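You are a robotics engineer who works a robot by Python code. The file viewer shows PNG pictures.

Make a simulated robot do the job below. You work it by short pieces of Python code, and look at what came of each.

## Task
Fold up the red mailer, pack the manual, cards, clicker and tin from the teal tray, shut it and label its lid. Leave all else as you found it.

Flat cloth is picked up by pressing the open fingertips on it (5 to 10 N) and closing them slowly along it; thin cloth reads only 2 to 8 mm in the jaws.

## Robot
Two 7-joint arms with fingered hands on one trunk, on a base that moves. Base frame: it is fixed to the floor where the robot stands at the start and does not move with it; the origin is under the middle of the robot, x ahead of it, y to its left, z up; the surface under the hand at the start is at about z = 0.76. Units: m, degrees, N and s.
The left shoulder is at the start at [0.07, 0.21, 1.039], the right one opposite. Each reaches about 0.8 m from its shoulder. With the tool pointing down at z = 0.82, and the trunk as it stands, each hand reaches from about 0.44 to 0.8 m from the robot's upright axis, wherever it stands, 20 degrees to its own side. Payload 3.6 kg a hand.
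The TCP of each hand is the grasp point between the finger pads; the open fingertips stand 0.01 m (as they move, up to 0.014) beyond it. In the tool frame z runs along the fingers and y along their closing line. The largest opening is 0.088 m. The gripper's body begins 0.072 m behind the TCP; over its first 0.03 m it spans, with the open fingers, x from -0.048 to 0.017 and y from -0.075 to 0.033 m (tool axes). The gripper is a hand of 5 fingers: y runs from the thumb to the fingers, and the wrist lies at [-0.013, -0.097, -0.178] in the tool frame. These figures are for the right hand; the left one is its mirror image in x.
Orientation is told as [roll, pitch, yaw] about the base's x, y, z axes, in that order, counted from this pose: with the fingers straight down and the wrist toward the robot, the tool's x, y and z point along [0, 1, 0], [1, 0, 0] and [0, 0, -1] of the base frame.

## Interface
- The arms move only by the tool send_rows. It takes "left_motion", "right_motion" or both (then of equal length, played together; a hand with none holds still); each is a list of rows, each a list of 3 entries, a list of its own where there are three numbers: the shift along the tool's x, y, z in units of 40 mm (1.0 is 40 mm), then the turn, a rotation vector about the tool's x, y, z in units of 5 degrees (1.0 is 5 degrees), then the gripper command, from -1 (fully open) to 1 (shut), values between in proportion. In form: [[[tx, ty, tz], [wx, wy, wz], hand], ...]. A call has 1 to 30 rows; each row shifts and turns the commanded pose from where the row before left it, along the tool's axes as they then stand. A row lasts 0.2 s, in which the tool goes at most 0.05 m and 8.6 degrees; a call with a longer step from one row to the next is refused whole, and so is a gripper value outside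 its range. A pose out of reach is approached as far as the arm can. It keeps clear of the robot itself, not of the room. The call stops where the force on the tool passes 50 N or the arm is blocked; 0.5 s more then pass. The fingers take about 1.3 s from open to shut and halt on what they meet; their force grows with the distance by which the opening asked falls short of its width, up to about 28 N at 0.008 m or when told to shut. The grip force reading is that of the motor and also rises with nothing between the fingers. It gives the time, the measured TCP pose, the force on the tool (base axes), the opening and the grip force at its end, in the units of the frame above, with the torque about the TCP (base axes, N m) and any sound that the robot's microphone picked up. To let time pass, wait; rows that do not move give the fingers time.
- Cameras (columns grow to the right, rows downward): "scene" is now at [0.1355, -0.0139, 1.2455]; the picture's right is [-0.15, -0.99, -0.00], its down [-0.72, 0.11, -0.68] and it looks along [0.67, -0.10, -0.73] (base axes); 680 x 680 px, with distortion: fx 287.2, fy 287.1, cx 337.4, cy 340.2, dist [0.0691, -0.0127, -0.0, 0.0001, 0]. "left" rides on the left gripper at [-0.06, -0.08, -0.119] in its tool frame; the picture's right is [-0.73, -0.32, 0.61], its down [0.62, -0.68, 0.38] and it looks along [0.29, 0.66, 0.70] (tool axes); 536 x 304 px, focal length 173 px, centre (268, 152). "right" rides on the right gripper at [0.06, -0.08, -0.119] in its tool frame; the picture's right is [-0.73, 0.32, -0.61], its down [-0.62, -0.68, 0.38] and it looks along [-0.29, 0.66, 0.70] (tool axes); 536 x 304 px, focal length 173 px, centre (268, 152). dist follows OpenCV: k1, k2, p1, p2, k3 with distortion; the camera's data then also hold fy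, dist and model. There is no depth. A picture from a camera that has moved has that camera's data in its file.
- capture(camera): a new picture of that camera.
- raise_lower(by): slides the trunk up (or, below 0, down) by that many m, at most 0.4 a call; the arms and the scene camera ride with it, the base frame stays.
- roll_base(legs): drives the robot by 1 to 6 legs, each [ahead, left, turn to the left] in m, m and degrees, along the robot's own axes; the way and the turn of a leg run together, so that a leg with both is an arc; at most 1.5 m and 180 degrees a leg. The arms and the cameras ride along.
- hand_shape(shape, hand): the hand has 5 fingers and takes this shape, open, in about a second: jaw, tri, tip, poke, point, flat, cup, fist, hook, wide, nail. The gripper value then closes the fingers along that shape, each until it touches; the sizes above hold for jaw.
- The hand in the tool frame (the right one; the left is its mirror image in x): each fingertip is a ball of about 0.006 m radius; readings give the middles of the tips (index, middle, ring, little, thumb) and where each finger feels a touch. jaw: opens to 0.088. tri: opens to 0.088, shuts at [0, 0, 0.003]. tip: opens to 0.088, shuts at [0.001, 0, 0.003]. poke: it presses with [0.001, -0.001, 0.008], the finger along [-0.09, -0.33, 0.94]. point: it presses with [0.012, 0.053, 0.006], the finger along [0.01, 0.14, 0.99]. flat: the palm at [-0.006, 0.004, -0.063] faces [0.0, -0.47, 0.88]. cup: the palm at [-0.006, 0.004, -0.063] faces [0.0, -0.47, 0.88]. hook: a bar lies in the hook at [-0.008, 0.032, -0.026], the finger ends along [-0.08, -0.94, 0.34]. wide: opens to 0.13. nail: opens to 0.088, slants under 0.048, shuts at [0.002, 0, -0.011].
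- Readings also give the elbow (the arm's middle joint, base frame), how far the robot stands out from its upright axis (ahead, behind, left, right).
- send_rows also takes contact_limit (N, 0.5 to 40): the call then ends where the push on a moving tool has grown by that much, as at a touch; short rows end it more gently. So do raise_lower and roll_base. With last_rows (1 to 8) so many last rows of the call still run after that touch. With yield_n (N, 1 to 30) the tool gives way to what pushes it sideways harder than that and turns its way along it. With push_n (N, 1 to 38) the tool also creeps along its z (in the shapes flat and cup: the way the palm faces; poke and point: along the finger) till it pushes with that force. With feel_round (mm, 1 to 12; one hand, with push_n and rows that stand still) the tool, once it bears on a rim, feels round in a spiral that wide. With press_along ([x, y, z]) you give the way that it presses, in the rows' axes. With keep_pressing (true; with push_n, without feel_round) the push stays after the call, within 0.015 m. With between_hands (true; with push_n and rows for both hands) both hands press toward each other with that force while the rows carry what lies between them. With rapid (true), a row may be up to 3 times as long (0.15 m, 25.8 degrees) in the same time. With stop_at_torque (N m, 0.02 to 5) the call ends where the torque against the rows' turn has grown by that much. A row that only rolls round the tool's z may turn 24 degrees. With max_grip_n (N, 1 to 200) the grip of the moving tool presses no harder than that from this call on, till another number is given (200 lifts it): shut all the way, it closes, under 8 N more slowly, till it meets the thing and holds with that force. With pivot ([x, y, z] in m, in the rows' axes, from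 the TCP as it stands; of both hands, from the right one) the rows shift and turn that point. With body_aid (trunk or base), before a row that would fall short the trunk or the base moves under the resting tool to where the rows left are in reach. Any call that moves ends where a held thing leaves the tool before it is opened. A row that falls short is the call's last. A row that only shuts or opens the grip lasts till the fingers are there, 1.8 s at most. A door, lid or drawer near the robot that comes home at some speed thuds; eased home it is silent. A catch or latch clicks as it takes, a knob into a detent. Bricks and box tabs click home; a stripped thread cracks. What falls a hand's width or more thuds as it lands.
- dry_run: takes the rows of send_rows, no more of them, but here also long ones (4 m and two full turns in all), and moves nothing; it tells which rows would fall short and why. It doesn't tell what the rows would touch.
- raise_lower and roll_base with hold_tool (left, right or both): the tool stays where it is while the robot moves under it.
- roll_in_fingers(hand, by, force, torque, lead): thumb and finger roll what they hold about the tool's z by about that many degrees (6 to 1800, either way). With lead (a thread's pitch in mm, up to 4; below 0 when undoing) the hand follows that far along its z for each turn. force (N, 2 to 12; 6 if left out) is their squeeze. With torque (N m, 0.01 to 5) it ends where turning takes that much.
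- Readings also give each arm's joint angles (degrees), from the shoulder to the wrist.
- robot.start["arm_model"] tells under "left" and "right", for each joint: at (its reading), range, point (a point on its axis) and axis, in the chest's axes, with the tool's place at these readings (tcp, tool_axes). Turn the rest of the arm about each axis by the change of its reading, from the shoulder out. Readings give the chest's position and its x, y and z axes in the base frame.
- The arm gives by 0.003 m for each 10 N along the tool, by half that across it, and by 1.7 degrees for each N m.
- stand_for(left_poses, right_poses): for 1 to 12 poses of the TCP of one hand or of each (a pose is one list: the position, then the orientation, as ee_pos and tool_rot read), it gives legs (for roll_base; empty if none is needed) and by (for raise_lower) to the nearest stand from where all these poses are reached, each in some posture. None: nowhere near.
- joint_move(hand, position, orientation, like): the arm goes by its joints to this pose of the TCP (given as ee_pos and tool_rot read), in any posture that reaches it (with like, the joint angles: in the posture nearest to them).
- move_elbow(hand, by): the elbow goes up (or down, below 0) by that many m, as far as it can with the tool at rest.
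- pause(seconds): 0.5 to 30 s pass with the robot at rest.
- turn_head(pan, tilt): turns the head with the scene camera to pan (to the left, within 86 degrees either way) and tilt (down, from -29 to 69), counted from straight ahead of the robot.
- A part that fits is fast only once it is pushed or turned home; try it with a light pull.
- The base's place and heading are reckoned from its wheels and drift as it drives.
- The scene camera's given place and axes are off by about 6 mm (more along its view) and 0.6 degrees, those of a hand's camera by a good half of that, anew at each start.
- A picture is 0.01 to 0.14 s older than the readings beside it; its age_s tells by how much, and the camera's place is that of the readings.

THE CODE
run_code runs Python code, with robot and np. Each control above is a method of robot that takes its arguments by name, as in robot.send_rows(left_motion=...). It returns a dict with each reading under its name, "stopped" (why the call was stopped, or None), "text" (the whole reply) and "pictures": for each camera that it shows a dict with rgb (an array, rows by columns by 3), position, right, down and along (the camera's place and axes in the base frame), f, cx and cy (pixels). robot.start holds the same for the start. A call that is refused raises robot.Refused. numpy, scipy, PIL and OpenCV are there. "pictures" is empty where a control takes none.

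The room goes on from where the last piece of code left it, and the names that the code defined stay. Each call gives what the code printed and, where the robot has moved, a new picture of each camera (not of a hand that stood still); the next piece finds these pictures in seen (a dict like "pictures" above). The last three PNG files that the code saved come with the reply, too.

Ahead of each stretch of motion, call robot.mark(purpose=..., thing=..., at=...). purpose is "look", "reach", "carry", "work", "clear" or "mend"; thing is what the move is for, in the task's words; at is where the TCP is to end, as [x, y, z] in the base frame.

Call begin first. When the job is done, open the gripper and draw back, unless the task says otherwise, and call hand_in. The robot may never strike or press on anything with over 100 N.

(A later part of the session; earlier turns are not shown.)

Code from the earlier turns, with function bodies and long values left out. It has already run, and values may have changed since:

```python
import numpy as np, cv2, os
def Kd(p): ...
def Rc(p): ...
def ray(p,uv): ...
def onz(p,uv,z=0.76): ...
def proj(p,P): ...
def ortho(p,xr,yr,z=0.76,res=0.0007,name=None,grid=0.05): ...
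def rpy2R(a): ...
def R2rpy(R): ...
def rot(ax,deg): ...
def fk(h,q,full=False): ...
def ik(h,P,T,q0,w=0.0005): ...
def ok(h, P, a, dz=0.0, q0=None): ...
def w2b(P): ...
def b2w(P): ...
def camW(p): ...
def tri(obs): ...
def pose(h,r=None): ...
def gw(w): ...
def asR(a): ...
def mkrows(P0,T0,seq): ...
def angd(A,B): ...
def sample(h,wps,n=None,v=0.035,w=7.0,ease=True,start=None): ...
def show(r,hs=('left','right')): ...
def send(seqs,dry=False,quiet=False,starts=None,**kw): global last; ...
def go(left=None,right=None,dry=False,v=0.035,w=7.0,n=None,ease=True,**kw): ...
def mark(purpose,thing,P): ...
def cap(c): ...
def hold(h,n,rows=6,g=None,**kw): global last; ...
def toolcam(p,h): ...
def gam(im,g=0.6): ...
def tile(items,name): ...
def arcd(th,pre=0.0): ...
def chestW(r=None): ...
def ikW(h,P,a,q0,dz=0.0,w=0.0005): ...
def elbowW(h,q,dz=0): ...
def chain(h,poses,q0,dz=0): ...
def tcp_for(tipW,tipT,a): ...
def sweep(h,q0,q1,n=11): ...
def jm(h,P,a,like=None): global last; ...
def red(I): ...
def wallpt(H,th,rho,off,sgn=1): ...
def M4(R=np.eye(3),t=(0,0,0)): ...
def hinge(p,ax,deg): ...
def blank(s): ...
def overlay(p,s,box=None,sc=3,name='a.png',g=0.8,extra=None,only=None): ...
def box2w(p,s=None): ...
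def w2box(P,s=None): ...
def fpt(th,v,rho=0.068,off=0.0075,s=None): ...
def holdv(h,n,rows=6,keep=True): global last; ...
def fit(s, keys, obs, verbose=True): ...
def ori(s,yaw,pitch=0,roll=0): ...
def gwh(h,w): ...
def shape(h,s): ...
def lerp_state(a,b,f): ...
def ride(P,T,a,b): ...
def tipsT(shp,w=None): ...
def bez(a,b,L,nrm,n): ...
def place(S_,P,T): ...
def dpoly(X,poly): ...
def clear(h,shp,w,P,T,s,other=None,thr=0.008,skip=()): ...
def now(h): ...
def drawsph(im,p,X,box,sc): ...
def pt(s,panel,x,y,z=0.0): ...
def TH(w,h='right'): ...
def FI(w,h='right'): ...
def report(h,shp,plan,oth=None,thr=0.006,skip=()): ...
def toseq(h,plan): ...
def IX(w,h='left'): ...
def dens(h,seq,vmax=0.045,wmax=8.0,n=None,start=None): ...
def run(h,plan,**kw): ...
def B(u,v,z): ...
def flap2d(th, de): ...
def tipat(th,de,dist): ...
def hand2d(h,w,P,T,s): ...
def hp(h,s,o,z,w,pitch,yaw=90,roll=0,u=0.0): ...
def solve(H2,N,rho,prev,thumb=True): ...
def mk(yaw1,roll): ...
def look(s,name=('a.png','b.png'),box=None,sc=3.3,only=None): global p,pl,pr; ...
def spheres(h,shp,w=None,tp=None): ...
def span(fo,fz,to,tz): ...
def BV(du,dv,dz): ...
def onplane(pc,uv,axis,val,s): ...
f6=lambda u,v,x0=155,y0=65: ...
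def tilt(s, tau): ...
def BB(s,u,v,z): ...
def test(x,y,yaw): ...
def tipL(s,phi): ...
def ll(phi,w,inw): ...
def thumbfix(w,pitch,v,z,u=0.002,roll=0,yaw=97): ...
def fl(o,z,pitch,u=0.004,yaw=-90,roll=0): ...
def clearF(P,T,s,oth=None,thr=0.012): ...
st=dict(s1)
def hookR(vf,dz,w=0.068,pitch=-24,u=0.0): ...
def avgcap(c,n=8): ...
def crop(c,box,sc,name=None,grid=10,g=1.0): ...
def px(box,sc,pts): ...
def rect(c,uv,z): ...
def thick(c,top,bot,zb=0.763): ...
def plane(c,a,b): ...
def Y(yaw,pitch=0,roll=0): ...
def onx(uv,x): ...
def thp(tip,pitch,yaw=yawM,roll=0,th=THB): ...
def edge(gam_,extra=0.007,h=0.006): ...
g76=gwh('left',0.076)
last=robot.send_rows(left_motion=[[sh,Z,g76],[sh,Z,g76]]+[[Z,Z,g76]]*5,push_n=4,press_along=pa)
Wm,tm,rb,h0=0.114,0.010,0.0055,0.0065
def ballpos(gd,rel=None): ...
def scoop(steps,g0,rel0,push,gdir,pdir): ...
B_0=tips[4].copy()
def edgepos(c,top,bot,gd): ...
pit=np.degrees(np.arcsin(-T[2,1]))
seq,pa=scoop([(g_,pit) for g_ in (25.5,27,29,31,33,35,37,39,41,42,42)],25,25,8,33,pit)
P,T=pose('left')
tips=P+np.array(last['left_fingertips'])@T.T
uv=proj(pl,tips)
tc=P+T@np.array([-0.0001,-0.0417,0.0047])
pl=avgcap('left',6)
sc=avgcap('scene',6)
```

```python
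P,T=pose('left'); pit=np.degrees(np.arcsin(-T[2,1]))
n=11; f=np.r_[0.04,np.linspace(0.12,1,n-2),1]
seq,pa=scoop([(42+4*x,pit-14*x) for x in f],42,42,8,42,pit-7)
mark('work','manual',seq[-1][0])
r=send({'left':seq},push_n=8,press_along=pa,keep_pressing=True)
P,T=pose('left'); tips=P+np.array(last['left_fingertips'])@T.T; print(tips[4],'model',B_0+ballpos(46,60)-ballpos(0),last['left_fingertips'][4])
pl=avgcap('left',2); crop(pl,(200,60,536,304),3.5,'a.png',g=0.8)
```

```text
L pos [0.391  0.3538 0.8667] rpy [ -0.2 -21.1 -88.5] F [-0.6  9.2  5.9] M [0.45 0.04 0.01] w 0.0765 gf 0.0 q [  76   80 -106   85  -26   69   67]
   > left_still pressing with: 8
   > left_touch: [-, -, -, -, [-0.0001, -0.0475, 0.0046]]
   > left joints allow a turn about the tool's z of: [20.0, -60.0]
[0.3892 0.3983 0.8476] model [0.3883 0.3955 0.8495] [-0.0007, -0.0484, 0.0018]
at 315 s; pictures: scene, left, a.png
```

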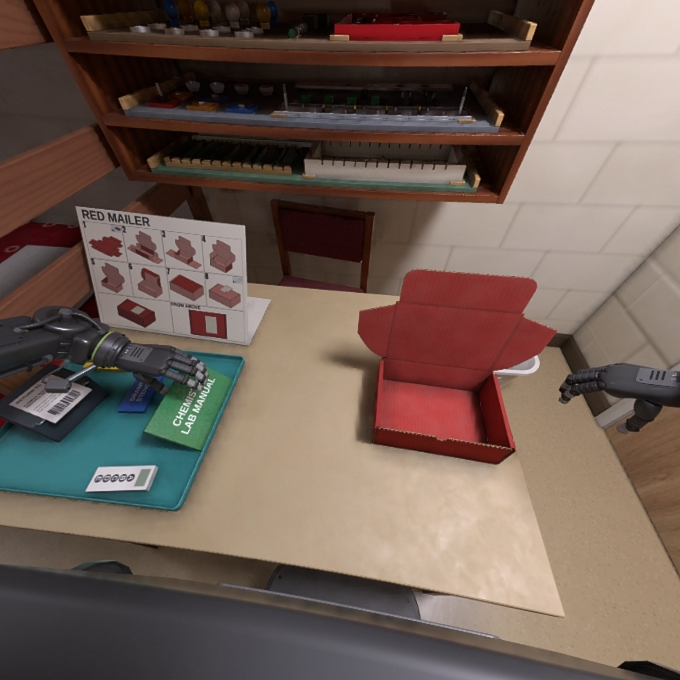

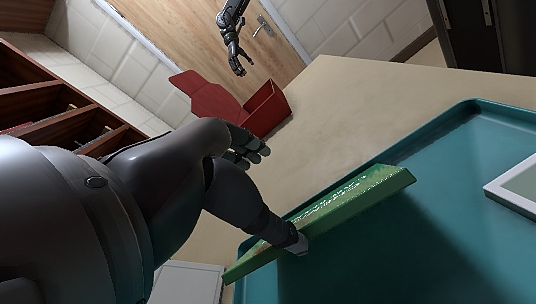

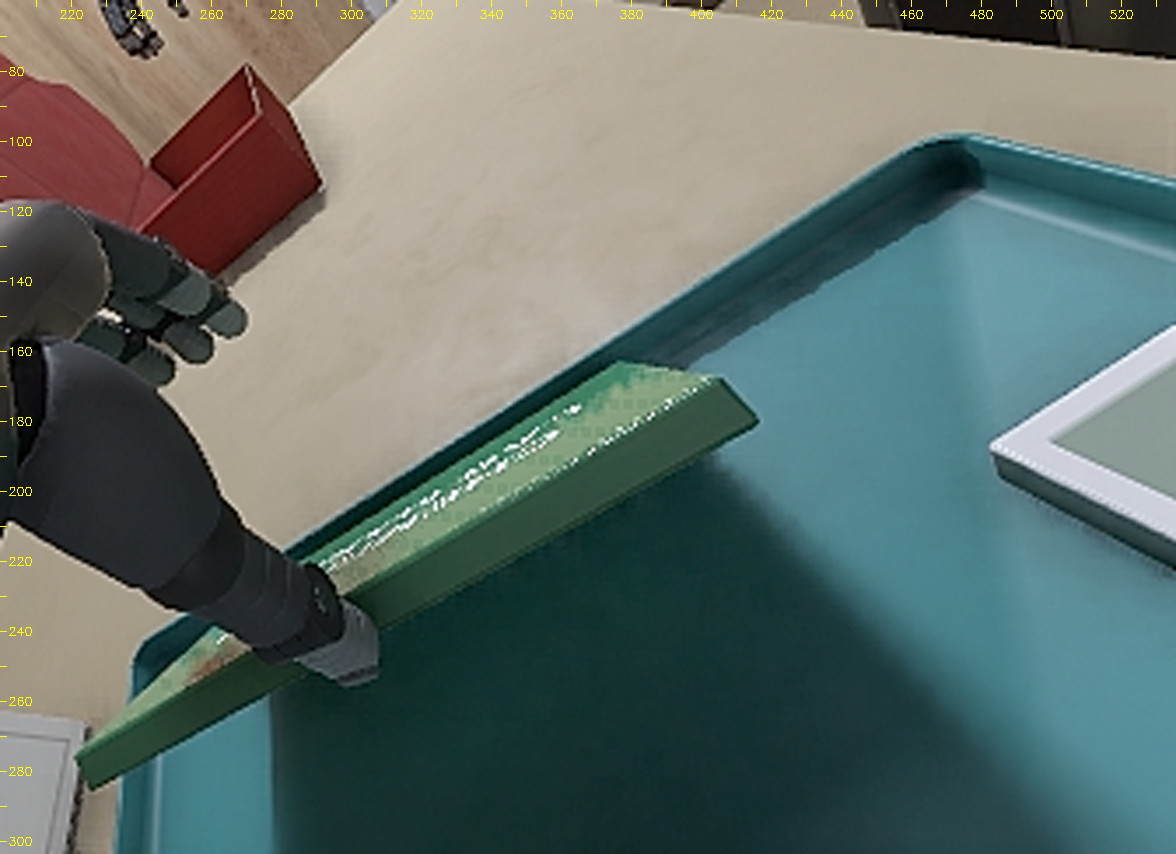

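```python
print('top/bottom edge relative to contact',edgepos(pl,[(722,378),(76,759)],[(759,420),(91,789)],45))
P,T=pose('left'); pit=np.degrees(np.arcsin(-T[2,1]))
n=12; f=np.r_[0.04,np.linspace(0.12,1,n-2),1]
seq,pa=scoop([(45+9*x,pit-13*x) for x in f],45,58,7,50,pit-6.5)
send({'left':seq},dry=True)
mark('work','manual',seq[-1][0])
r=send({'left':seq},push_n=6.5,press_along=pa,keep_pressing=True)
P,T=pose('left'); tips=P+np.array(last['left_fingertips'])@T.T; print(tips[4],'model',B_0+ballpos(54,75)-ballpos(0),last['left_fingertips'][4])
pl=avgcap('left',2); crop(pl,(200,60,536,304),3.5,'a.png',g=0.8)
```

```text
top/bottom edge relative to contact [ 0.0029 -0.0051]
every row is in reach
left fingertips at the last pose, as now bent (base frame): [[0.381, 0.091, 0.908], [0.394, 0.093, 0.907], [0.408, 0.096, 0.91], [0.42, 0.106, 0.921], [0.374, 0.166, 0.856]]
L pos [0.39   0.3477 0.8892] rpy [ -1.  -34.3 -88.4] F [-0.3  3.6  6. ] M [0.36 0.02 0.01] w 0.0764 gf 0.0 q [  72   78 -104   79  -13   79   60]
   > left_still pressing with: 6.5
   > left_touch: [-, -, -, -, [0.0003, -0.0451, 0.0076]]
   > left joints allow a turn about the tool's z of: [0.0, -80.0]
[0.3891 0.3832 0.8612] model [0.3883 0.3844 0.8593] [0.0001, -0.0451, 0.0031]
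at 318 s; pictures: scene, left, a.png
```

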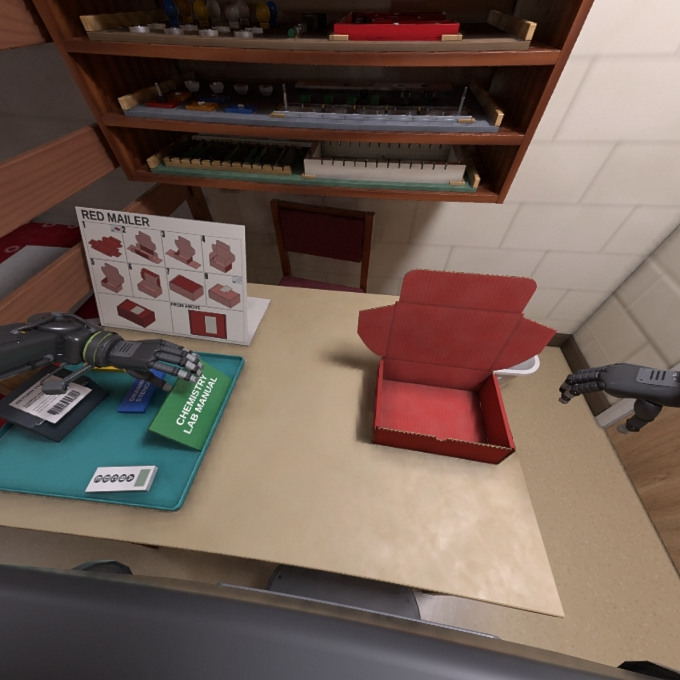

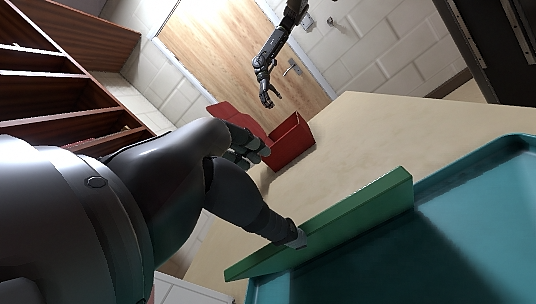

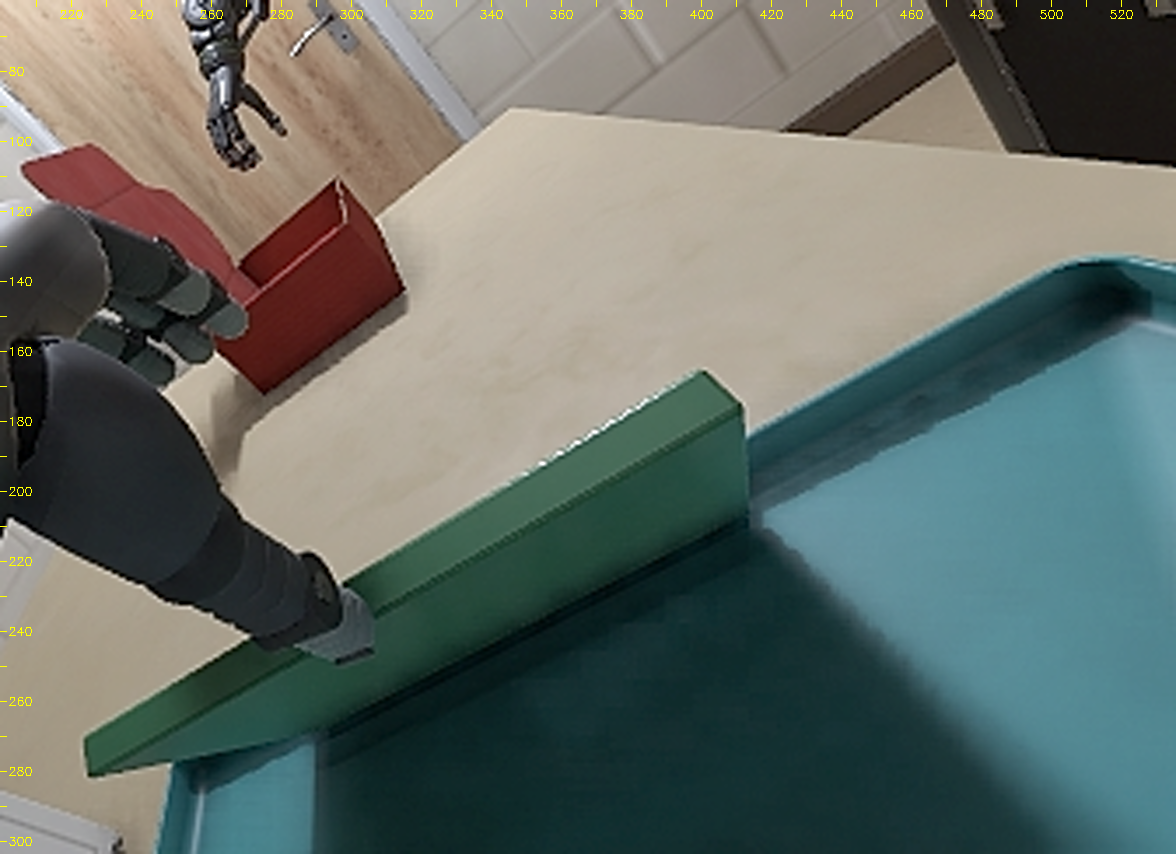

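```python
print('top/bottom edge relative to contact',edgepos(pl,[(706,370),(84,738)],[(743,408),(90,775)],55))
P,T=pose('left'); pit=np.degrees(np.arcsin(-T[2,1]))
n=10; f=np.r_[0.04,np.linspace(0.15,1,n-2),1]
seq,pa=scoop([(55+9*x,pit-1.5*x) for x in f],55,82,7,62,pit)
seq=[(P_,T_,gwh('left',0.076-0.020*x)) for (P_,T_,g_),x in zip(seq,f)]
send({'left':seq},dry=True)
mark('work','manual',seq[-1][0])
r=send({'left':seq},push_n=6,press_along=pa,keep_pressing=True,max_grip_n=8)
P,T=pose('left'); tips=P+np.array(last['left_fingertips'])@T.T; print(tips[4],'model',B_0+ballpos(64,75)-ballpos(0),last['left_fingertips'])
pl=avgcap('left',2); crop(pl,(200,60,536,304),3.5,'a.png',g=0.8)
```

```text
top/bottom edge relative to contact [ 0.006  -0.0023]
every row is in reach
left fingertips at the last pose, as now bent (base frame): [[0.382, 0.079, 0.922], [0.396, 0.081, 0.921], [0.409, 0.085, 0.924], [0.421, 0.095, 0.935], [0.376, 0.15, 0.869]]
L pos [0.3897 0.3274 0.8911] rpy [ -1.  -36.2 -88.6] F [ 1.   0.2 -0.2] M [0.   0.   0.01] w 0.0576 gf 0.1 q [  71   78 -104   82  -11   76   60]
   > left_still pressing with: 6
   > left joints allow a turn about the tool's z of: [0.0, -80.0]
[0.3893 0.3538 0.8681] model [0.3883 0.3671 0.8701] [[-0.0055, 0.034, 0.0039], [0.0091, 0.0339, 0.0027], [0.0236, 0.0344, 0.0002], [0.0367, 0.0356, -0.0105], [0.0003, -0.0349, 0.003]]
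at 320 s; pictures: scene, left, a.png
```

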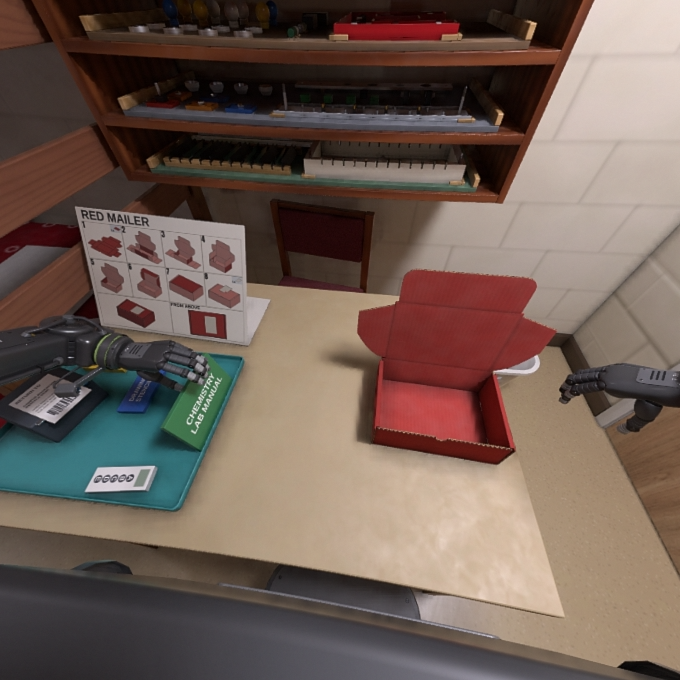

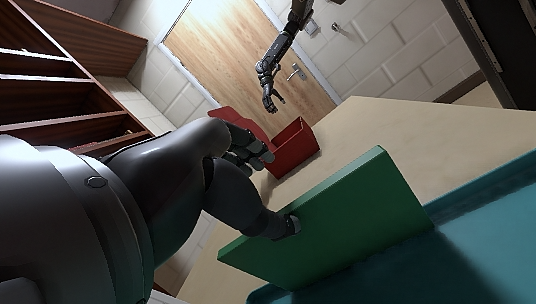

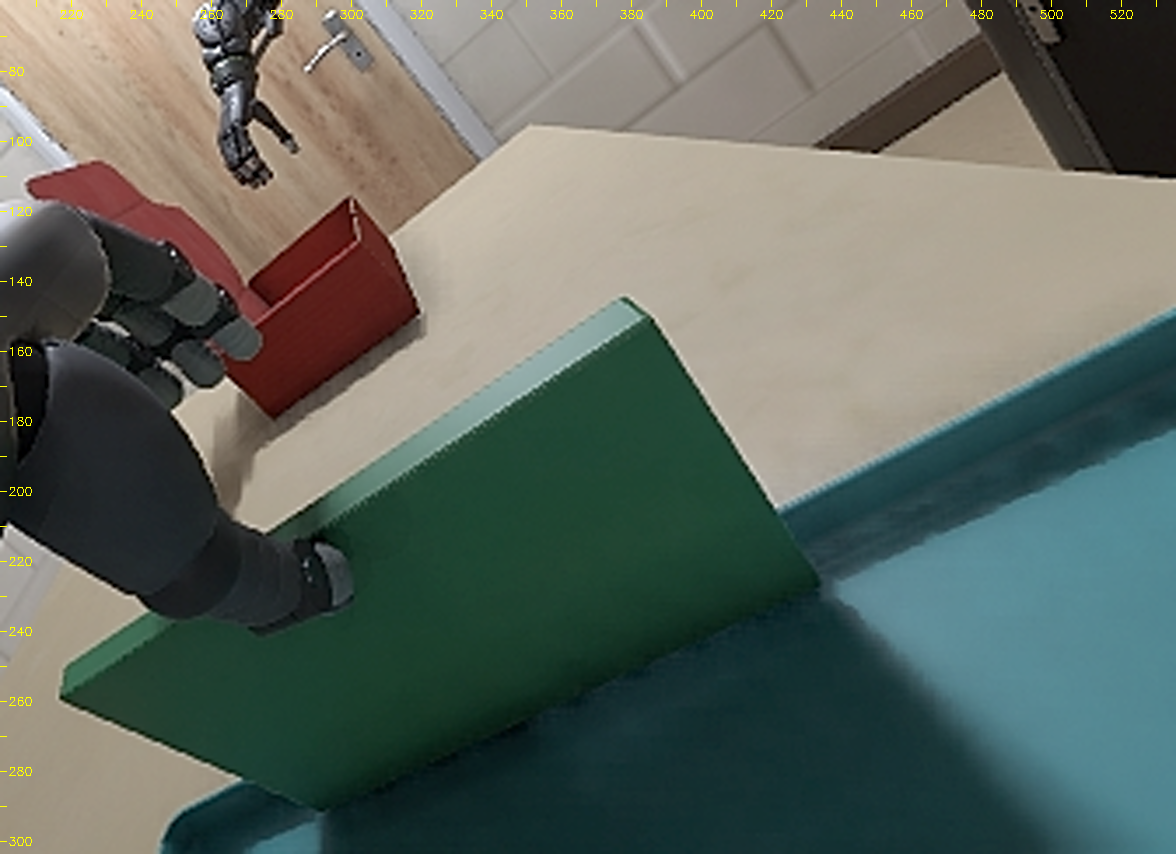

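```python
pl=avgcap('left',2)
Pm,Tm=pose('left'); print('cam now',pl['position'],'cam by last reading',Pm+Tm@np.array([-0.06,-0.08,-0.119]))
F=onz(pl,px((200,60),3.5,[(820,584),(320,812)]),0.7635); print(F)
def onplane(c,uv,n,d):
    v=ray(c,uv); o=np.array(c['position']); return o+v*((d-o@n)/(v@n))[:,None]
E0=onplane(pl,px((200,60),3.5,[(651,318),(625,297)]),np.array([1.,0,0]),F[0,0]); E1=onplane(pl,px((200,60),3.5,[(60,697)]),np.array([1.,0,0]),F[1,0]); print(E0,E1)
for E,Ff in((E0[0],F[0]),(E1[0],F[1])): print(np.linalg.norm(E-Ff),np.degrees(np.arctan2(E[2]-Ff[2],E[1]-Ff[1])))
crop(pl,(200,60,536,304),3.5,'a.png',g=0.8)
```

```text
cam now [0.3289 0.4622 0.9396] cam by last reading [0.3285 0.4614 0.9407]
[[0.3072 0.3217 0.7635]
 [0.4737 0.3199 0.7635]]
[[0.3072 0.3528 0.8723]
 [0.3072 0.3461 0.8748]] [[0.4737 0.3491 0.8715]]
0.11318673787545323 74.02813472145485
0.1118369264955125 74.85453954431225
at 320 s; pictures: a.png
```

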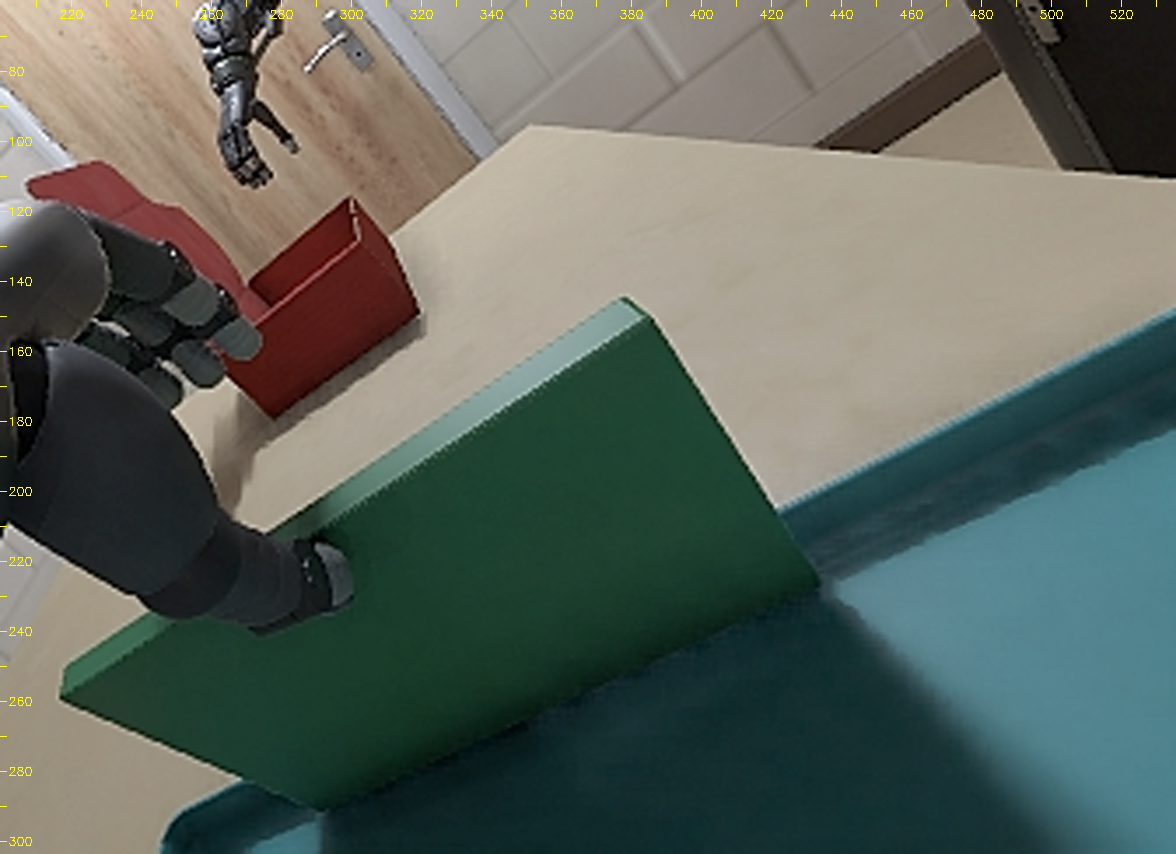

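```python
foot=np.array([0.390,0.3185,0.7635])
def under(r_,gd,off=0.0055):
    g=np.radians(gd); return foot+r_*np.array([0,np.cos(g),np.sin(g)])+off*np.array([0,np.sin(g),-np.cos(g)])
def thw(w): return np.array([0,-(w/2+0.006),0.003])
pl_=[(0.102,74,-34,0.056),(0.095,73.5,-30,0.052),(0.089,73,-25,0.046),(0.085,72.5,-21,0.038),(0.084,72,-18,0.028),(0.084,72,-18,0.018),(0.084,72,-18,0.010)]
seq=[]
for r_,gd,pit,w in pl_:
    P_,T_=thp(under(r_,gd),pit,-90,th=thw(w)); seq.append((P_,T_,gwh('left',w)))
seq.append((seq[-1][0],seq[-1][1],1.0))
P,T=pose('left'); print(P,[np.round(s[0],3) for s in seq])
mark('reach','manual',seq[-1][0])
r=send({'left':seq},max_grip_n=14)
P,T=pose('left'); tips=P+np.array(last['left_fingertips'])@T.T; print(tips,last['left_fingertips'])
pl=avgcap('left',2); crop(pl,(200,60,536,304),3.5,'a.png',g=0.8)
```

```text
[0.3897 0.3274 0.8911] [array([0.39 , 0.325, 0.882]), array([0.39 , 0.325, 0.872]), array([0.39 , 0.325, 0.862]), array([0.39 , 0.327, 0.855]), array([0.39 , 0.332, 0.851]), array([0.39 , 0.336, 0.849]), array([0.39 , 0.34 , 0.848]), array([0.39 , 0.34 , 0.848])]
L pos [0.3912 0.3392 0.8476] rpy [  0.2 -17.9 -89.9] F [0.9 0.8 0.4] M [-0.03  0.01 -0.04] w 0.0093 gf 14.5 q [  74   78 -105   88  -30   65   68]
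   > left_touch: [[-0.0071, 0.0035, 0.0024], [0.0091, 0.0036, 0.0005], [0.0227, 0.0035, 0.0015], [0.0343, 0.0023, -0.0113], [-0.001, -0.0069, 0.0008]]
   > left joints allow a turn about the tool's z of: [50.0, -60.0]
[[0.3854 0.3316 0.8462]
 [0.4007 0.3313 0.8494]
 [0.414  0.3323 0.85  ]
 [0.4263 0.3354 0.8598]
 [0.3903 0.3501 0.843 ]] [[-0.0059, 0.0068, 0.0036], [0.0095, 0.0081, 0.0008], [0.0228, 0.0074, 0.0], [0.0351, 0.0075, -0.0103], [-0.0009, -0.0117, 0.001]]
at 323 s; pictures: scene, left, a.png
```

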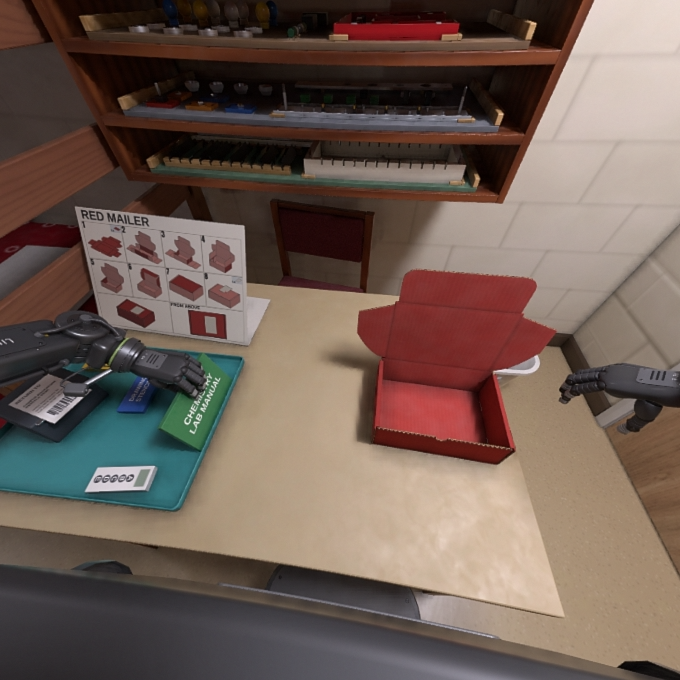

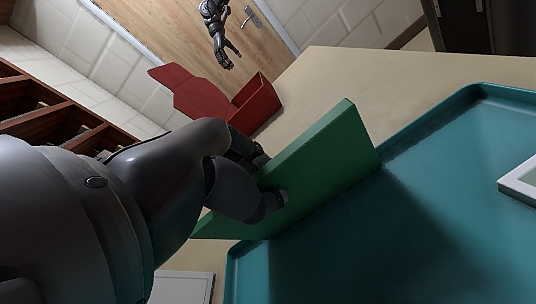

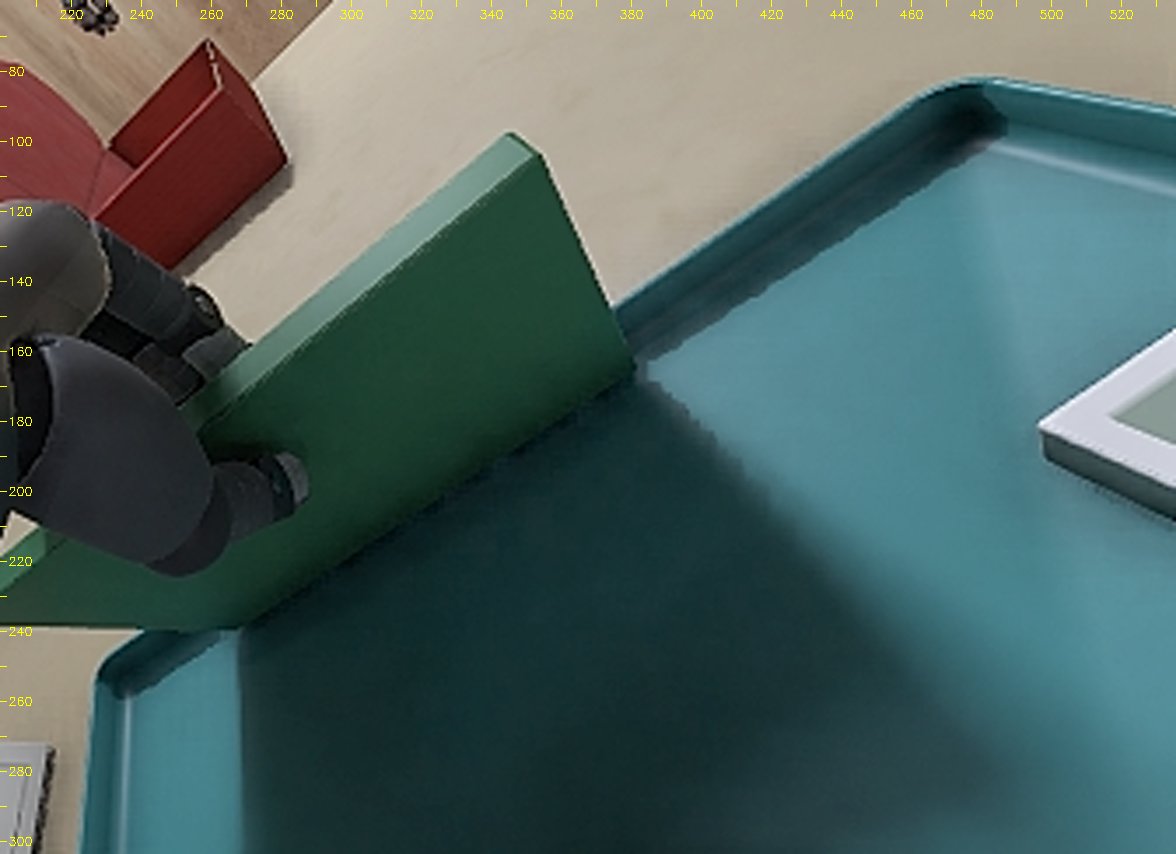

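```python
p=avgcap('scene',5); p['position']=p['position']+np.array([0.011,0,0]); pr=avgcap('right',3)
crop(p,(345,255,565,475),5,'a.png',g=0.75)
crop(pr,(160,0,450,180),4,'b.png',g=0.75)
```

```text
at 323 s; pictures: a.png, b.png
```

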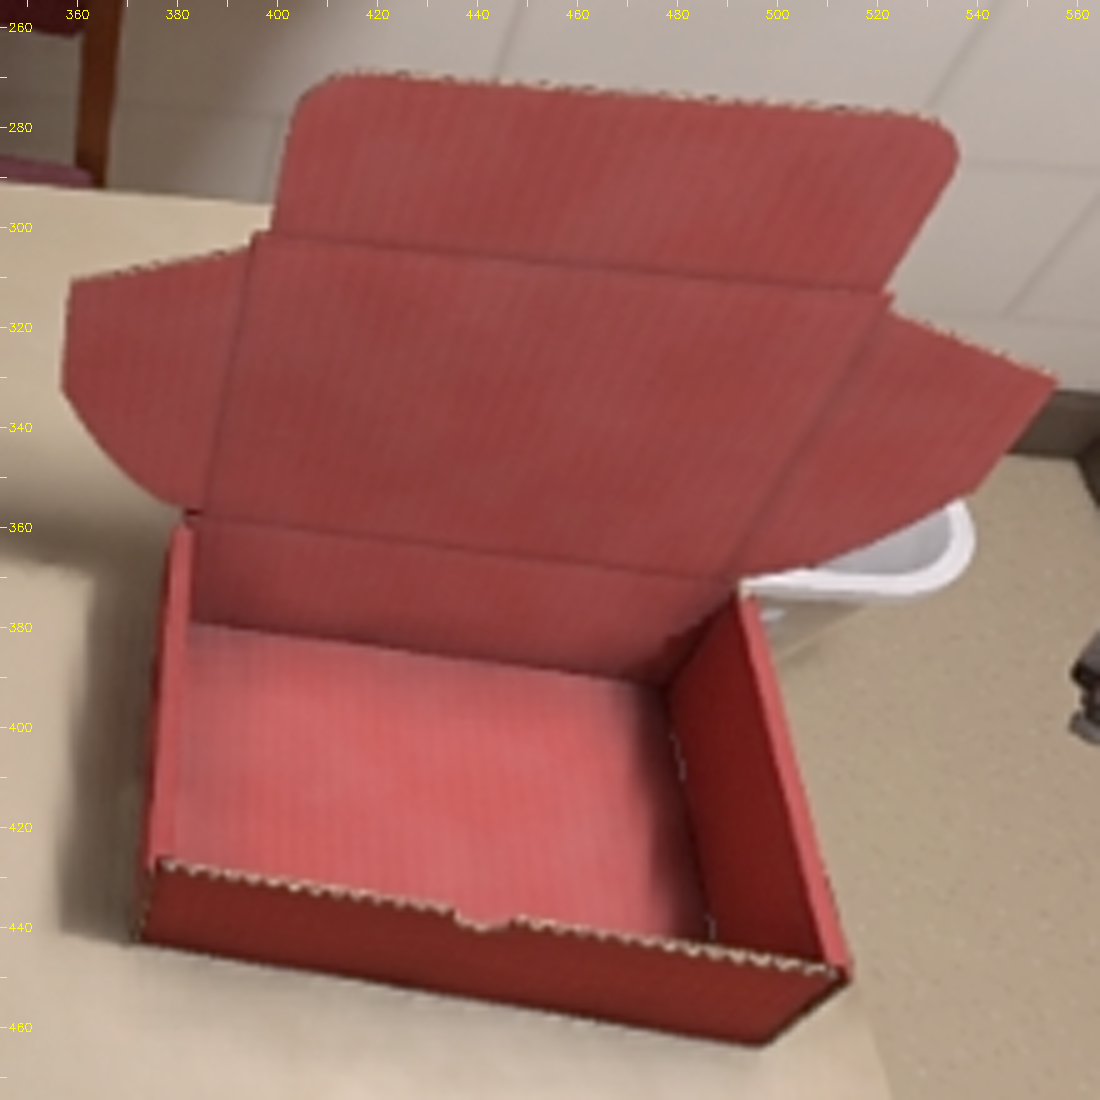

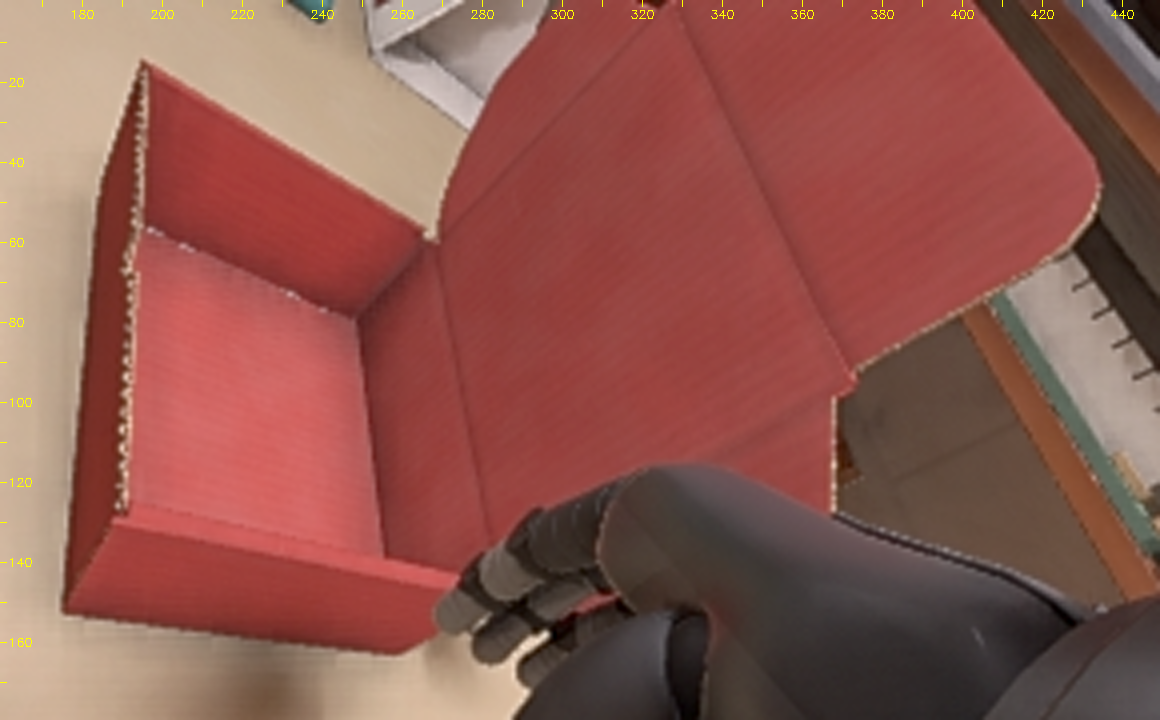

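```python
st=fit(st,['x','y','yaw','b','f','lid'],[(p,np.array([345,255]),5,[('base',0,136,942),('base',1,764,1048),('sL',1,143,868),('sR',1,853,978),('lid',1,252,232),('lid',2,894,294),('dL',4,70,282),('dR',4,1058,380),('f',3,483,928)]),
 (pr,np.array([160,0]),4,[('base',1,63,613),('base',2,400,655),('sL',1,143,60),('sR',1,111,531),('lid',2,858,385)])])
Rb=rot([0,0,1],st['yaw'])
def manual_pts(P,T):
    return np.array([P+T@np.array([x,y,z]) for x in(-0.083,0.085) for y in(-0.0069,0.0035) for z in(-0.029,0.085)])
def pinch_at(uf,gd,zf=0.0,v=0.0):
    T=ori(st,0,gd-90); F=box2w([uf,v,0.7622+zf],st); return F-T@np.array([0.001,-0.0069,0.085]),T
P,T=pose('left')
Pe,Te=pinch_at(0.063,68,0.10); Pd,Td=pinch_at(0.066,64,0.012)
wp=[(P-T[:,2]*0.03,T,1),(P+[0.0,0.0,0.085],Y(-82,-16),1),(np.array([0.39,0.18,0.965]),Y(-50,-14),1),(np.array([0.44,-0.04,0.965]),Y(-15,-18),1),(Pe,Te,1),(Pd+[0,0,0.04],Td,1),(Pd,Td,1)]
sl=sample('left',wp,None,0.035,6); print(len(sl))
send({'left':sl},dry=True)
items=[(n,B_[1]) for n,B_ in blank(st).items() if not n.startswith('slot')] if False else [(n,q_[1]) for n,q_ in blank(st).items() if not n.startswith('slot')]
def man_cloud(P,T): return np.array([P+T@np.array([x,-0.002,z]) for x in np.linspace(-0.083,0.085,9) for z in np.linspace(-0.029,0.085,7)])
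for P_,T_,g in sl[1::2]+[sl[-1]]:
    C=man_cloud(P_,T_); d=[(round(float(dpoly(C,poly).min())*1000),n) for n,poly in items]
    print(np.round(P_,3),np.round(R2rpy(T_)),sorted(d)[:2],clear('left','jaw',0.01,P_,T_,st,now('right'),0.01))
q=chain('left',[(a_,b_) for a_,b_,g in sl[::4]+[sl[-1]]],last['left_joint angles'])
```

```text
{'x': 0.4524, 'y': -0.1563, 'yaw': -0.9068, 'b': 82.8428, 'f': 92.6412, 'efR': 90, 'ebR': 90, 'ebL': 90, 'efL': 90, 'lid': -0.1388, 'sR': 90, 'iR': 180, 'sL': 90, 'iL': 180} res [ 0.7  1.1 -1.3  0.9  3.   0.8 -0.8  1.3  1.7  1.4 -0.6  1.3  2.2  0.2
 -1.1  0.7 -0.3  0.   0.9 -0.4 -0.2 -0.7 -0.2 -1.3  3.3 -3.5  0.2  2.2]
23
left hand would fall short: row 11, 12, 15, 16, 17, 18, 19, 20, 21, 22, 23 (row 11: joint 2, 4 at its end (1 is at the shoulder); short by 0.022 m and 4.0 degrees; the last pose is in reach with the trunk moved by 0.05 m; with body_aid the robot looks for a place from which the rows are in reach)
left fingertips at the last pose, as now bent (base frame): [[0.549, -0.361, 0.856], [0.547, -0.346, 0.858], [0.544, -0.332, 0.858], [0.538, -0.321, 0.868], [0.531, -0.358, 0.85]]
[0.391 0.347 0.899] [  0. -17. -87.] [(329, 'dL'), (355, 'sL')] []
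[0.391 0.327 0.942] [ -0. -16. -77.] [(317, 'dL'), (326, 'sL')] []
[0.391 0.273 0.957] [ -0. -15. -66.] [(260, 'sL'), (263, 'efL')] []
[0.39  0.203 0.964] [ -0. -14. -54.] [(181, 'sL'), (185, 'efL')] []
[0.393 0.14  0.965] [  0. -15. -43.] [(111, 'sL'), (114, 'f')] []
[0.406 0.075 0.965] [  0. -16. -33.] [(50, 'sL'), (53, 'f')] []
[0.425 0.008 0.965] [  0. -17. -23.] [(44, 'iL'), (44, 'sL')] []
[ 0.446 -0.057  0.965] [  0. -19. -13.] [(44, 'iL'), (44, 'sL')] []
[ 0.478 -0.133  0.956] [  0. -21.  -6.] [(34, 'lid'), (35, 'dL')] []
[ 0.489 -0.158  0.928] [  0. -24.  -1.] [(23, 'lid'), (25, 'b')] []
[ 0.487 -0.158  0.865] [  0. -26.  -1.] [(14, 'b'), (27, 'base')] []
[ 0.487 -0.158  0.854] [  0. -26.  -1.] [(12, 'b'), (15, 'base')] []
[0.391 0.346 0.863] [  0. -18. -90.] [  75   79 -104   88  -30   67   70] err 0.000 0.0 elbow [0.15 0.51 1.14]
[0.391 0.303 0.95 ] [ -0. -15. -71.] [ 82  92 -96 113 -44  50 105] err 0.000 0.0 elbow [0.08 0.52 1.17]
[0.39  0.172 0.965] [  0. -14. -49.] [   3   39    3  140 -115   80  171] err 0.000 0.0 elbow [0.11 0.4  0.94]
[0.415 0.041 0.965] [  0. -17. -28.] [  -1    1  -16  143 -163   80  171] err 0.005 11.4 elbow [0.09 0.21 0.87]
[ 0.462 -0.097  0.962] [  0. -20. -10.] [   8  -15  -22  120 -163   71  171] err 0.011 34.4 elbow [0.13 0.12 0.88]
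[ 0.487 -0.158  0.89 ] [  0. -26.  -1.] [  -7  -22  -25   99 -163   18  151] err 0.013 37.9 elbow [0.06 0.08 0.89]
[ 0.487 -0.158  0.854] [  0. -26.  -1.] [  -8  -22  -25   93 -163   13  150] err 0.012 35.3 elbow [0.06 0.08 0.89]
at 323 s; pictures: scene
```

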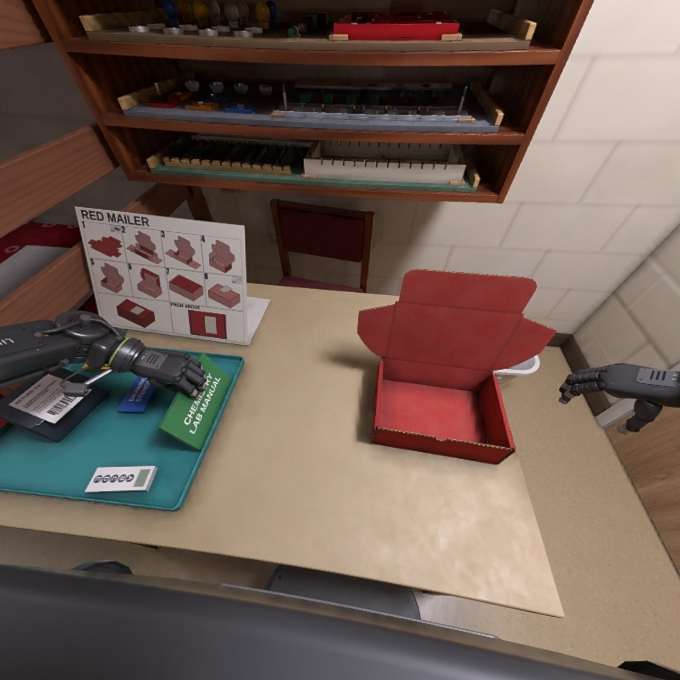

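```python
rng=np.random.default_rng(0)
RL=np.array(robot.start['arm_model']['left']['range'])
def iks(h,P,T,dz=0,dxy=(0,0),n=12,q0s=()):
    out=[]
    RR=np.array(robot.start['arm_model'][h]['range'])
    for k in range(n):
        q0=np.array(q0s[k],float) if k<len(q0s) else np.array([rng.uniform(30,130),rng.uniform(-10,70),rng.uniform(-140,-40),rng.uniform(60,130),rng.uniform(-120,120),rng.uniform(-70,70),rng.uniform(20,160)])
        q,e,ea=ikW(h,np.array(P)-[dxy[0],dxy[1],0],T,q0,dz)
        if e<0.002 and ea<1: out.append((round(float(np.minimum(q-RR[:,0],RR[:,1]-q).min())),np.round(q).astype(int).tolist(),np.round(elbowW(h,q,dz),2).tolist()))
    return sorted(out,reverse=True)
for dz in (0,0.06,0.12):
    for yw in (0,-12):
        for pit in (-10,-26,-40):
            Pp,_=pinch_at(0.066,90+pit if pit<-10 else 60,0.0); 
            o=iks('left',Pp,Y(yw-1,pit),dz,n=8); print(dz,yw,pit,len(o),o[:2])
```

```text
0 0 -10 7 [(7, [90, -16, -124, 83, -135, 72, -61], [0.36, 0.1, 1.16]), (1, [98, -22, -133, 83, 54, -64, 127], [0.34, 0.07, 1.19])]
0 0 -26 7 [(1, [29, -10, -68, 84, -35, -80, 70], [0.22, 0.13, 0.92]), (1, [29, -10, -68, 84, -35, -80, 70], [0.22, 0.13, 0.92])]
0 0 -40 7 [(9, [9, -14, -58, 82, -69, -62, 72], [0.13, 0.11, 0.89]), (1, [28, -7, -79, 82, -49, -80, 83], [0.22, 0.14, 0.91])]
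0 -12 -10 8 [(14, [88, -9, -121, 87, 36, -66, 110], [0.37, 0.14, 1.15]), (8, [77, -4, -109, 87, 28, -73, 99], [0.36, 0.16, 1.09])]
0 -12 -26 8 [(6, [88, -13, -129, 90, 20, -75, 126], [0.36, 0.12, 1.14]), (3, [52, 0, -91, 90, -11, -78, 85], [0.31, 0.18, 0.98])]
0 -12 -40 8 [(15, [26, 0, -76, 89, -47, -66, 77], [0.21, 0.18, 0.9]), (14, [27, 0, -76, 89, -47, -67, 78], [0.21, 0.18, 0.9])]
0.06 0 -10 8 [(7, [78, -16, -124, 74, 35, -71, 117], [0.35, 0.1, 1.15]), (7, [73, -13, -118, 74, 30, -74, 112], [0.34, 0.12, 1.13])]
0.06 0 -26 7 [(9, [19, -14, -60, 74, -47, -67, 71], [0.18, 0.11, 0.96]), (1, [41, -7, -87, 74, -23, -80, 90], [0.26, 0.14, 1.01])]
0.06 0 -40 8 [(12, [20, -10, -72, 70, -62, -69, 90], [0.18, 0.13, 0.96]), (7, [26, -9, -80, 70, -54, -74, 93], [0.2, 0.13, 0.97])]
0.06 -12 -10 8 [(13, [69, -6, -111, 79, 20, -68, 99], [0.35, 0.15, 1.11]), (13, [69, -6, -112, 79, 21, -68, 100], [0.35, 0.15, 1.12])]
0.06 -12 -26 8 [(18, [25, -5, -67, 81, -34, -61, 67], [0.21, 0.16, 0.96]), (13, [37, -1, -82, 81, -25, -68, 80], [0.26, 0.17, 0.99])]
0.06 -12 -40 8 [(21, [24, -2, -77, 78, -55, -60, 88], [0.2, 0.17, 0.95]), (17, [28, -1, -82, 78, -51, -64, 91], [0.21, 0.17, 0.96])]
0.12 0 -10 8 [(10, [58, -13, -110, 62, 15, -70, 105], [0.31, 0.12, 1.13]), (10, [58, -13, -111, 62, 15, -70, 105], [0.31, 0.12, 1.13])]
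0.12 0 -26 8 [(12, [33, -11, -83, 60, -33, -69, 94], [0.23, 0.12, 1.05]), (12, [32, -11, -82, 60, -34, -69, 93], [0.23, 0.12, 1.04])]
0.12 0 -40 8 [(10, [26, -13, -85, 52, -56, -70, 107], [0.2, 0.11, 1.03]), (8, [29, -13, -90, 52, -51, -73, 109], [0.21, 0.11, 1.04])]
0.12 -12 -10 6 [(17, [54, -6, -103, 68, 7, -63, 92], [0.31, 0.15, 1.11]), (17, [51, -6, -100, 68, 5, -63, 89], [0.3, 0.15, 1.1])]
0.12 -12 -26 7 [(19, [39, -4, -91, 68, -26, -62, 93], [0.26, 0.16, 1.06]), (19, [38, -4, -90, 68, -28, -62, 92], [0.25, 0.16, 1.05])]
0.12 -12 -40 8 [(18, [29, -5, -89, 62, -55, -62, 105], [0.21, 0.15, 1.03]), (17, [32, -5, -94, 62, -51, -64, 108], [0.23, 0.15, 1.03])]
at 323 s; pictures: none, as the robot has not moved
```

```python
P,T=pose('left')
mark('carry','manual',P+[0,0,0.10])
last=robot.raise_lower(by=0.10); show(last)
P,T=pose('left')
def pinch_at(uf,gd,zf=0.0,v=0.0,yw=0):
    T=ori(st,yw,gd-90); F=box2w([uf,v,0.7622+zf],st); return F-T@np.array([0.001,-0.0069,0.085]),T
Pe,Te=pinch_at(0.056,70,0.10,0,-8); Pd,Td=pinch_at(0.062,64,0.012,0,-3)
wp=[(np.array([0.41,0.20,0.955]),Y(-70,-16),1),(np.array([0.45,0.0,0.958]),Y(-32,-17),1),(Pe,Te,1),(Pd+[0,0,0.04],Td,1),(Pd,Td,1)]
sl=sample('left',wp,None,0.035,6); print(len(sl))
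send({'left':sl},dry=True)
for P_,T_,g in sl[7::2]+[sl[-1]]:
    C=man_cloud(P_,T_); d=[(round(float(dpoly(C,poly).min())*1000),n) for n,poly in items]
    print(np.round(P_,3),np.round(R2rpy(T_)),sorted(d)[:2],clear('left','jaw',0.01,P_,T_,st,now('right'),0.01))
pl=avgcap('left',2); crop(pl,(160,60,536,304),3,'a.png',g=0.8)
```

```text
L pos [0.3917 0.3389 0.9463] rpy [ -0.1 -18.1 -89.9] F [-0.7 -0.3 -2.2] M [ 0.08 -0.02  0.  ] w 0.0084 gf 14.2 q [  75   78 -107   88  -29   64   68]
R pos [ 0.4112 -0.3704  1.0211] rpy [ 0.3 -0.2 55.4] F [ 0.5  0.3 -0.1] M [ 0.01 -0.01 -0.01] w 0.0653 gf 0.1 q [  95   92 -108  110  -66   50  130]
   > left_touch: [[-0.0059, 0.0041, 0.0032], [0.0086, 0.0032, 0.0015], [0.0223, 0.0017, 0.0], [0.0347, 0.0036, -0.011], [-0.001, -0.0073, 0.0015]]
19
every row is in reach
left fingertips at the last pose, as now bent (base frame): [[0.546, -0.36, 0.856], [0.545, -0.345, 0.858], [0.543, -0.331, 0.859], [0.538, -0.319, 0.868], [0.529, -0.356, 0.85]]
[0.43  0.091 0.957] [  0. -17. -49.] [(64, 'sL'), (67, 'f')] []
[0.444 0.029 0.958] [  0. -17. -37.] [(36, 'sL'), (37, 'iL')] []
[ 0.46  -0.043  0.957] [  0. -18. -27.] [(36, 'dL'), (36, 'sL')] []
[ 0.479 -0.126  0.952] [  0. -19. -16.] [(21, 'dL'), (21, 'lid')] []
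[ 0.485 -0.155  0.933] [  0. -22.  -7.] [(20, 'lid'), (24, 'b')] []
[ 0.483 -0.156  0.866] [ -0. -26.  -4.] [(13, 'b'), (27, 'base')] []
[ 0.483 -0.156  0.854] [ -0. -26.  -4.] [(12, 'b'), (15, 'base')] []
at 325 s; pictures: scene, right, left, a.png
```

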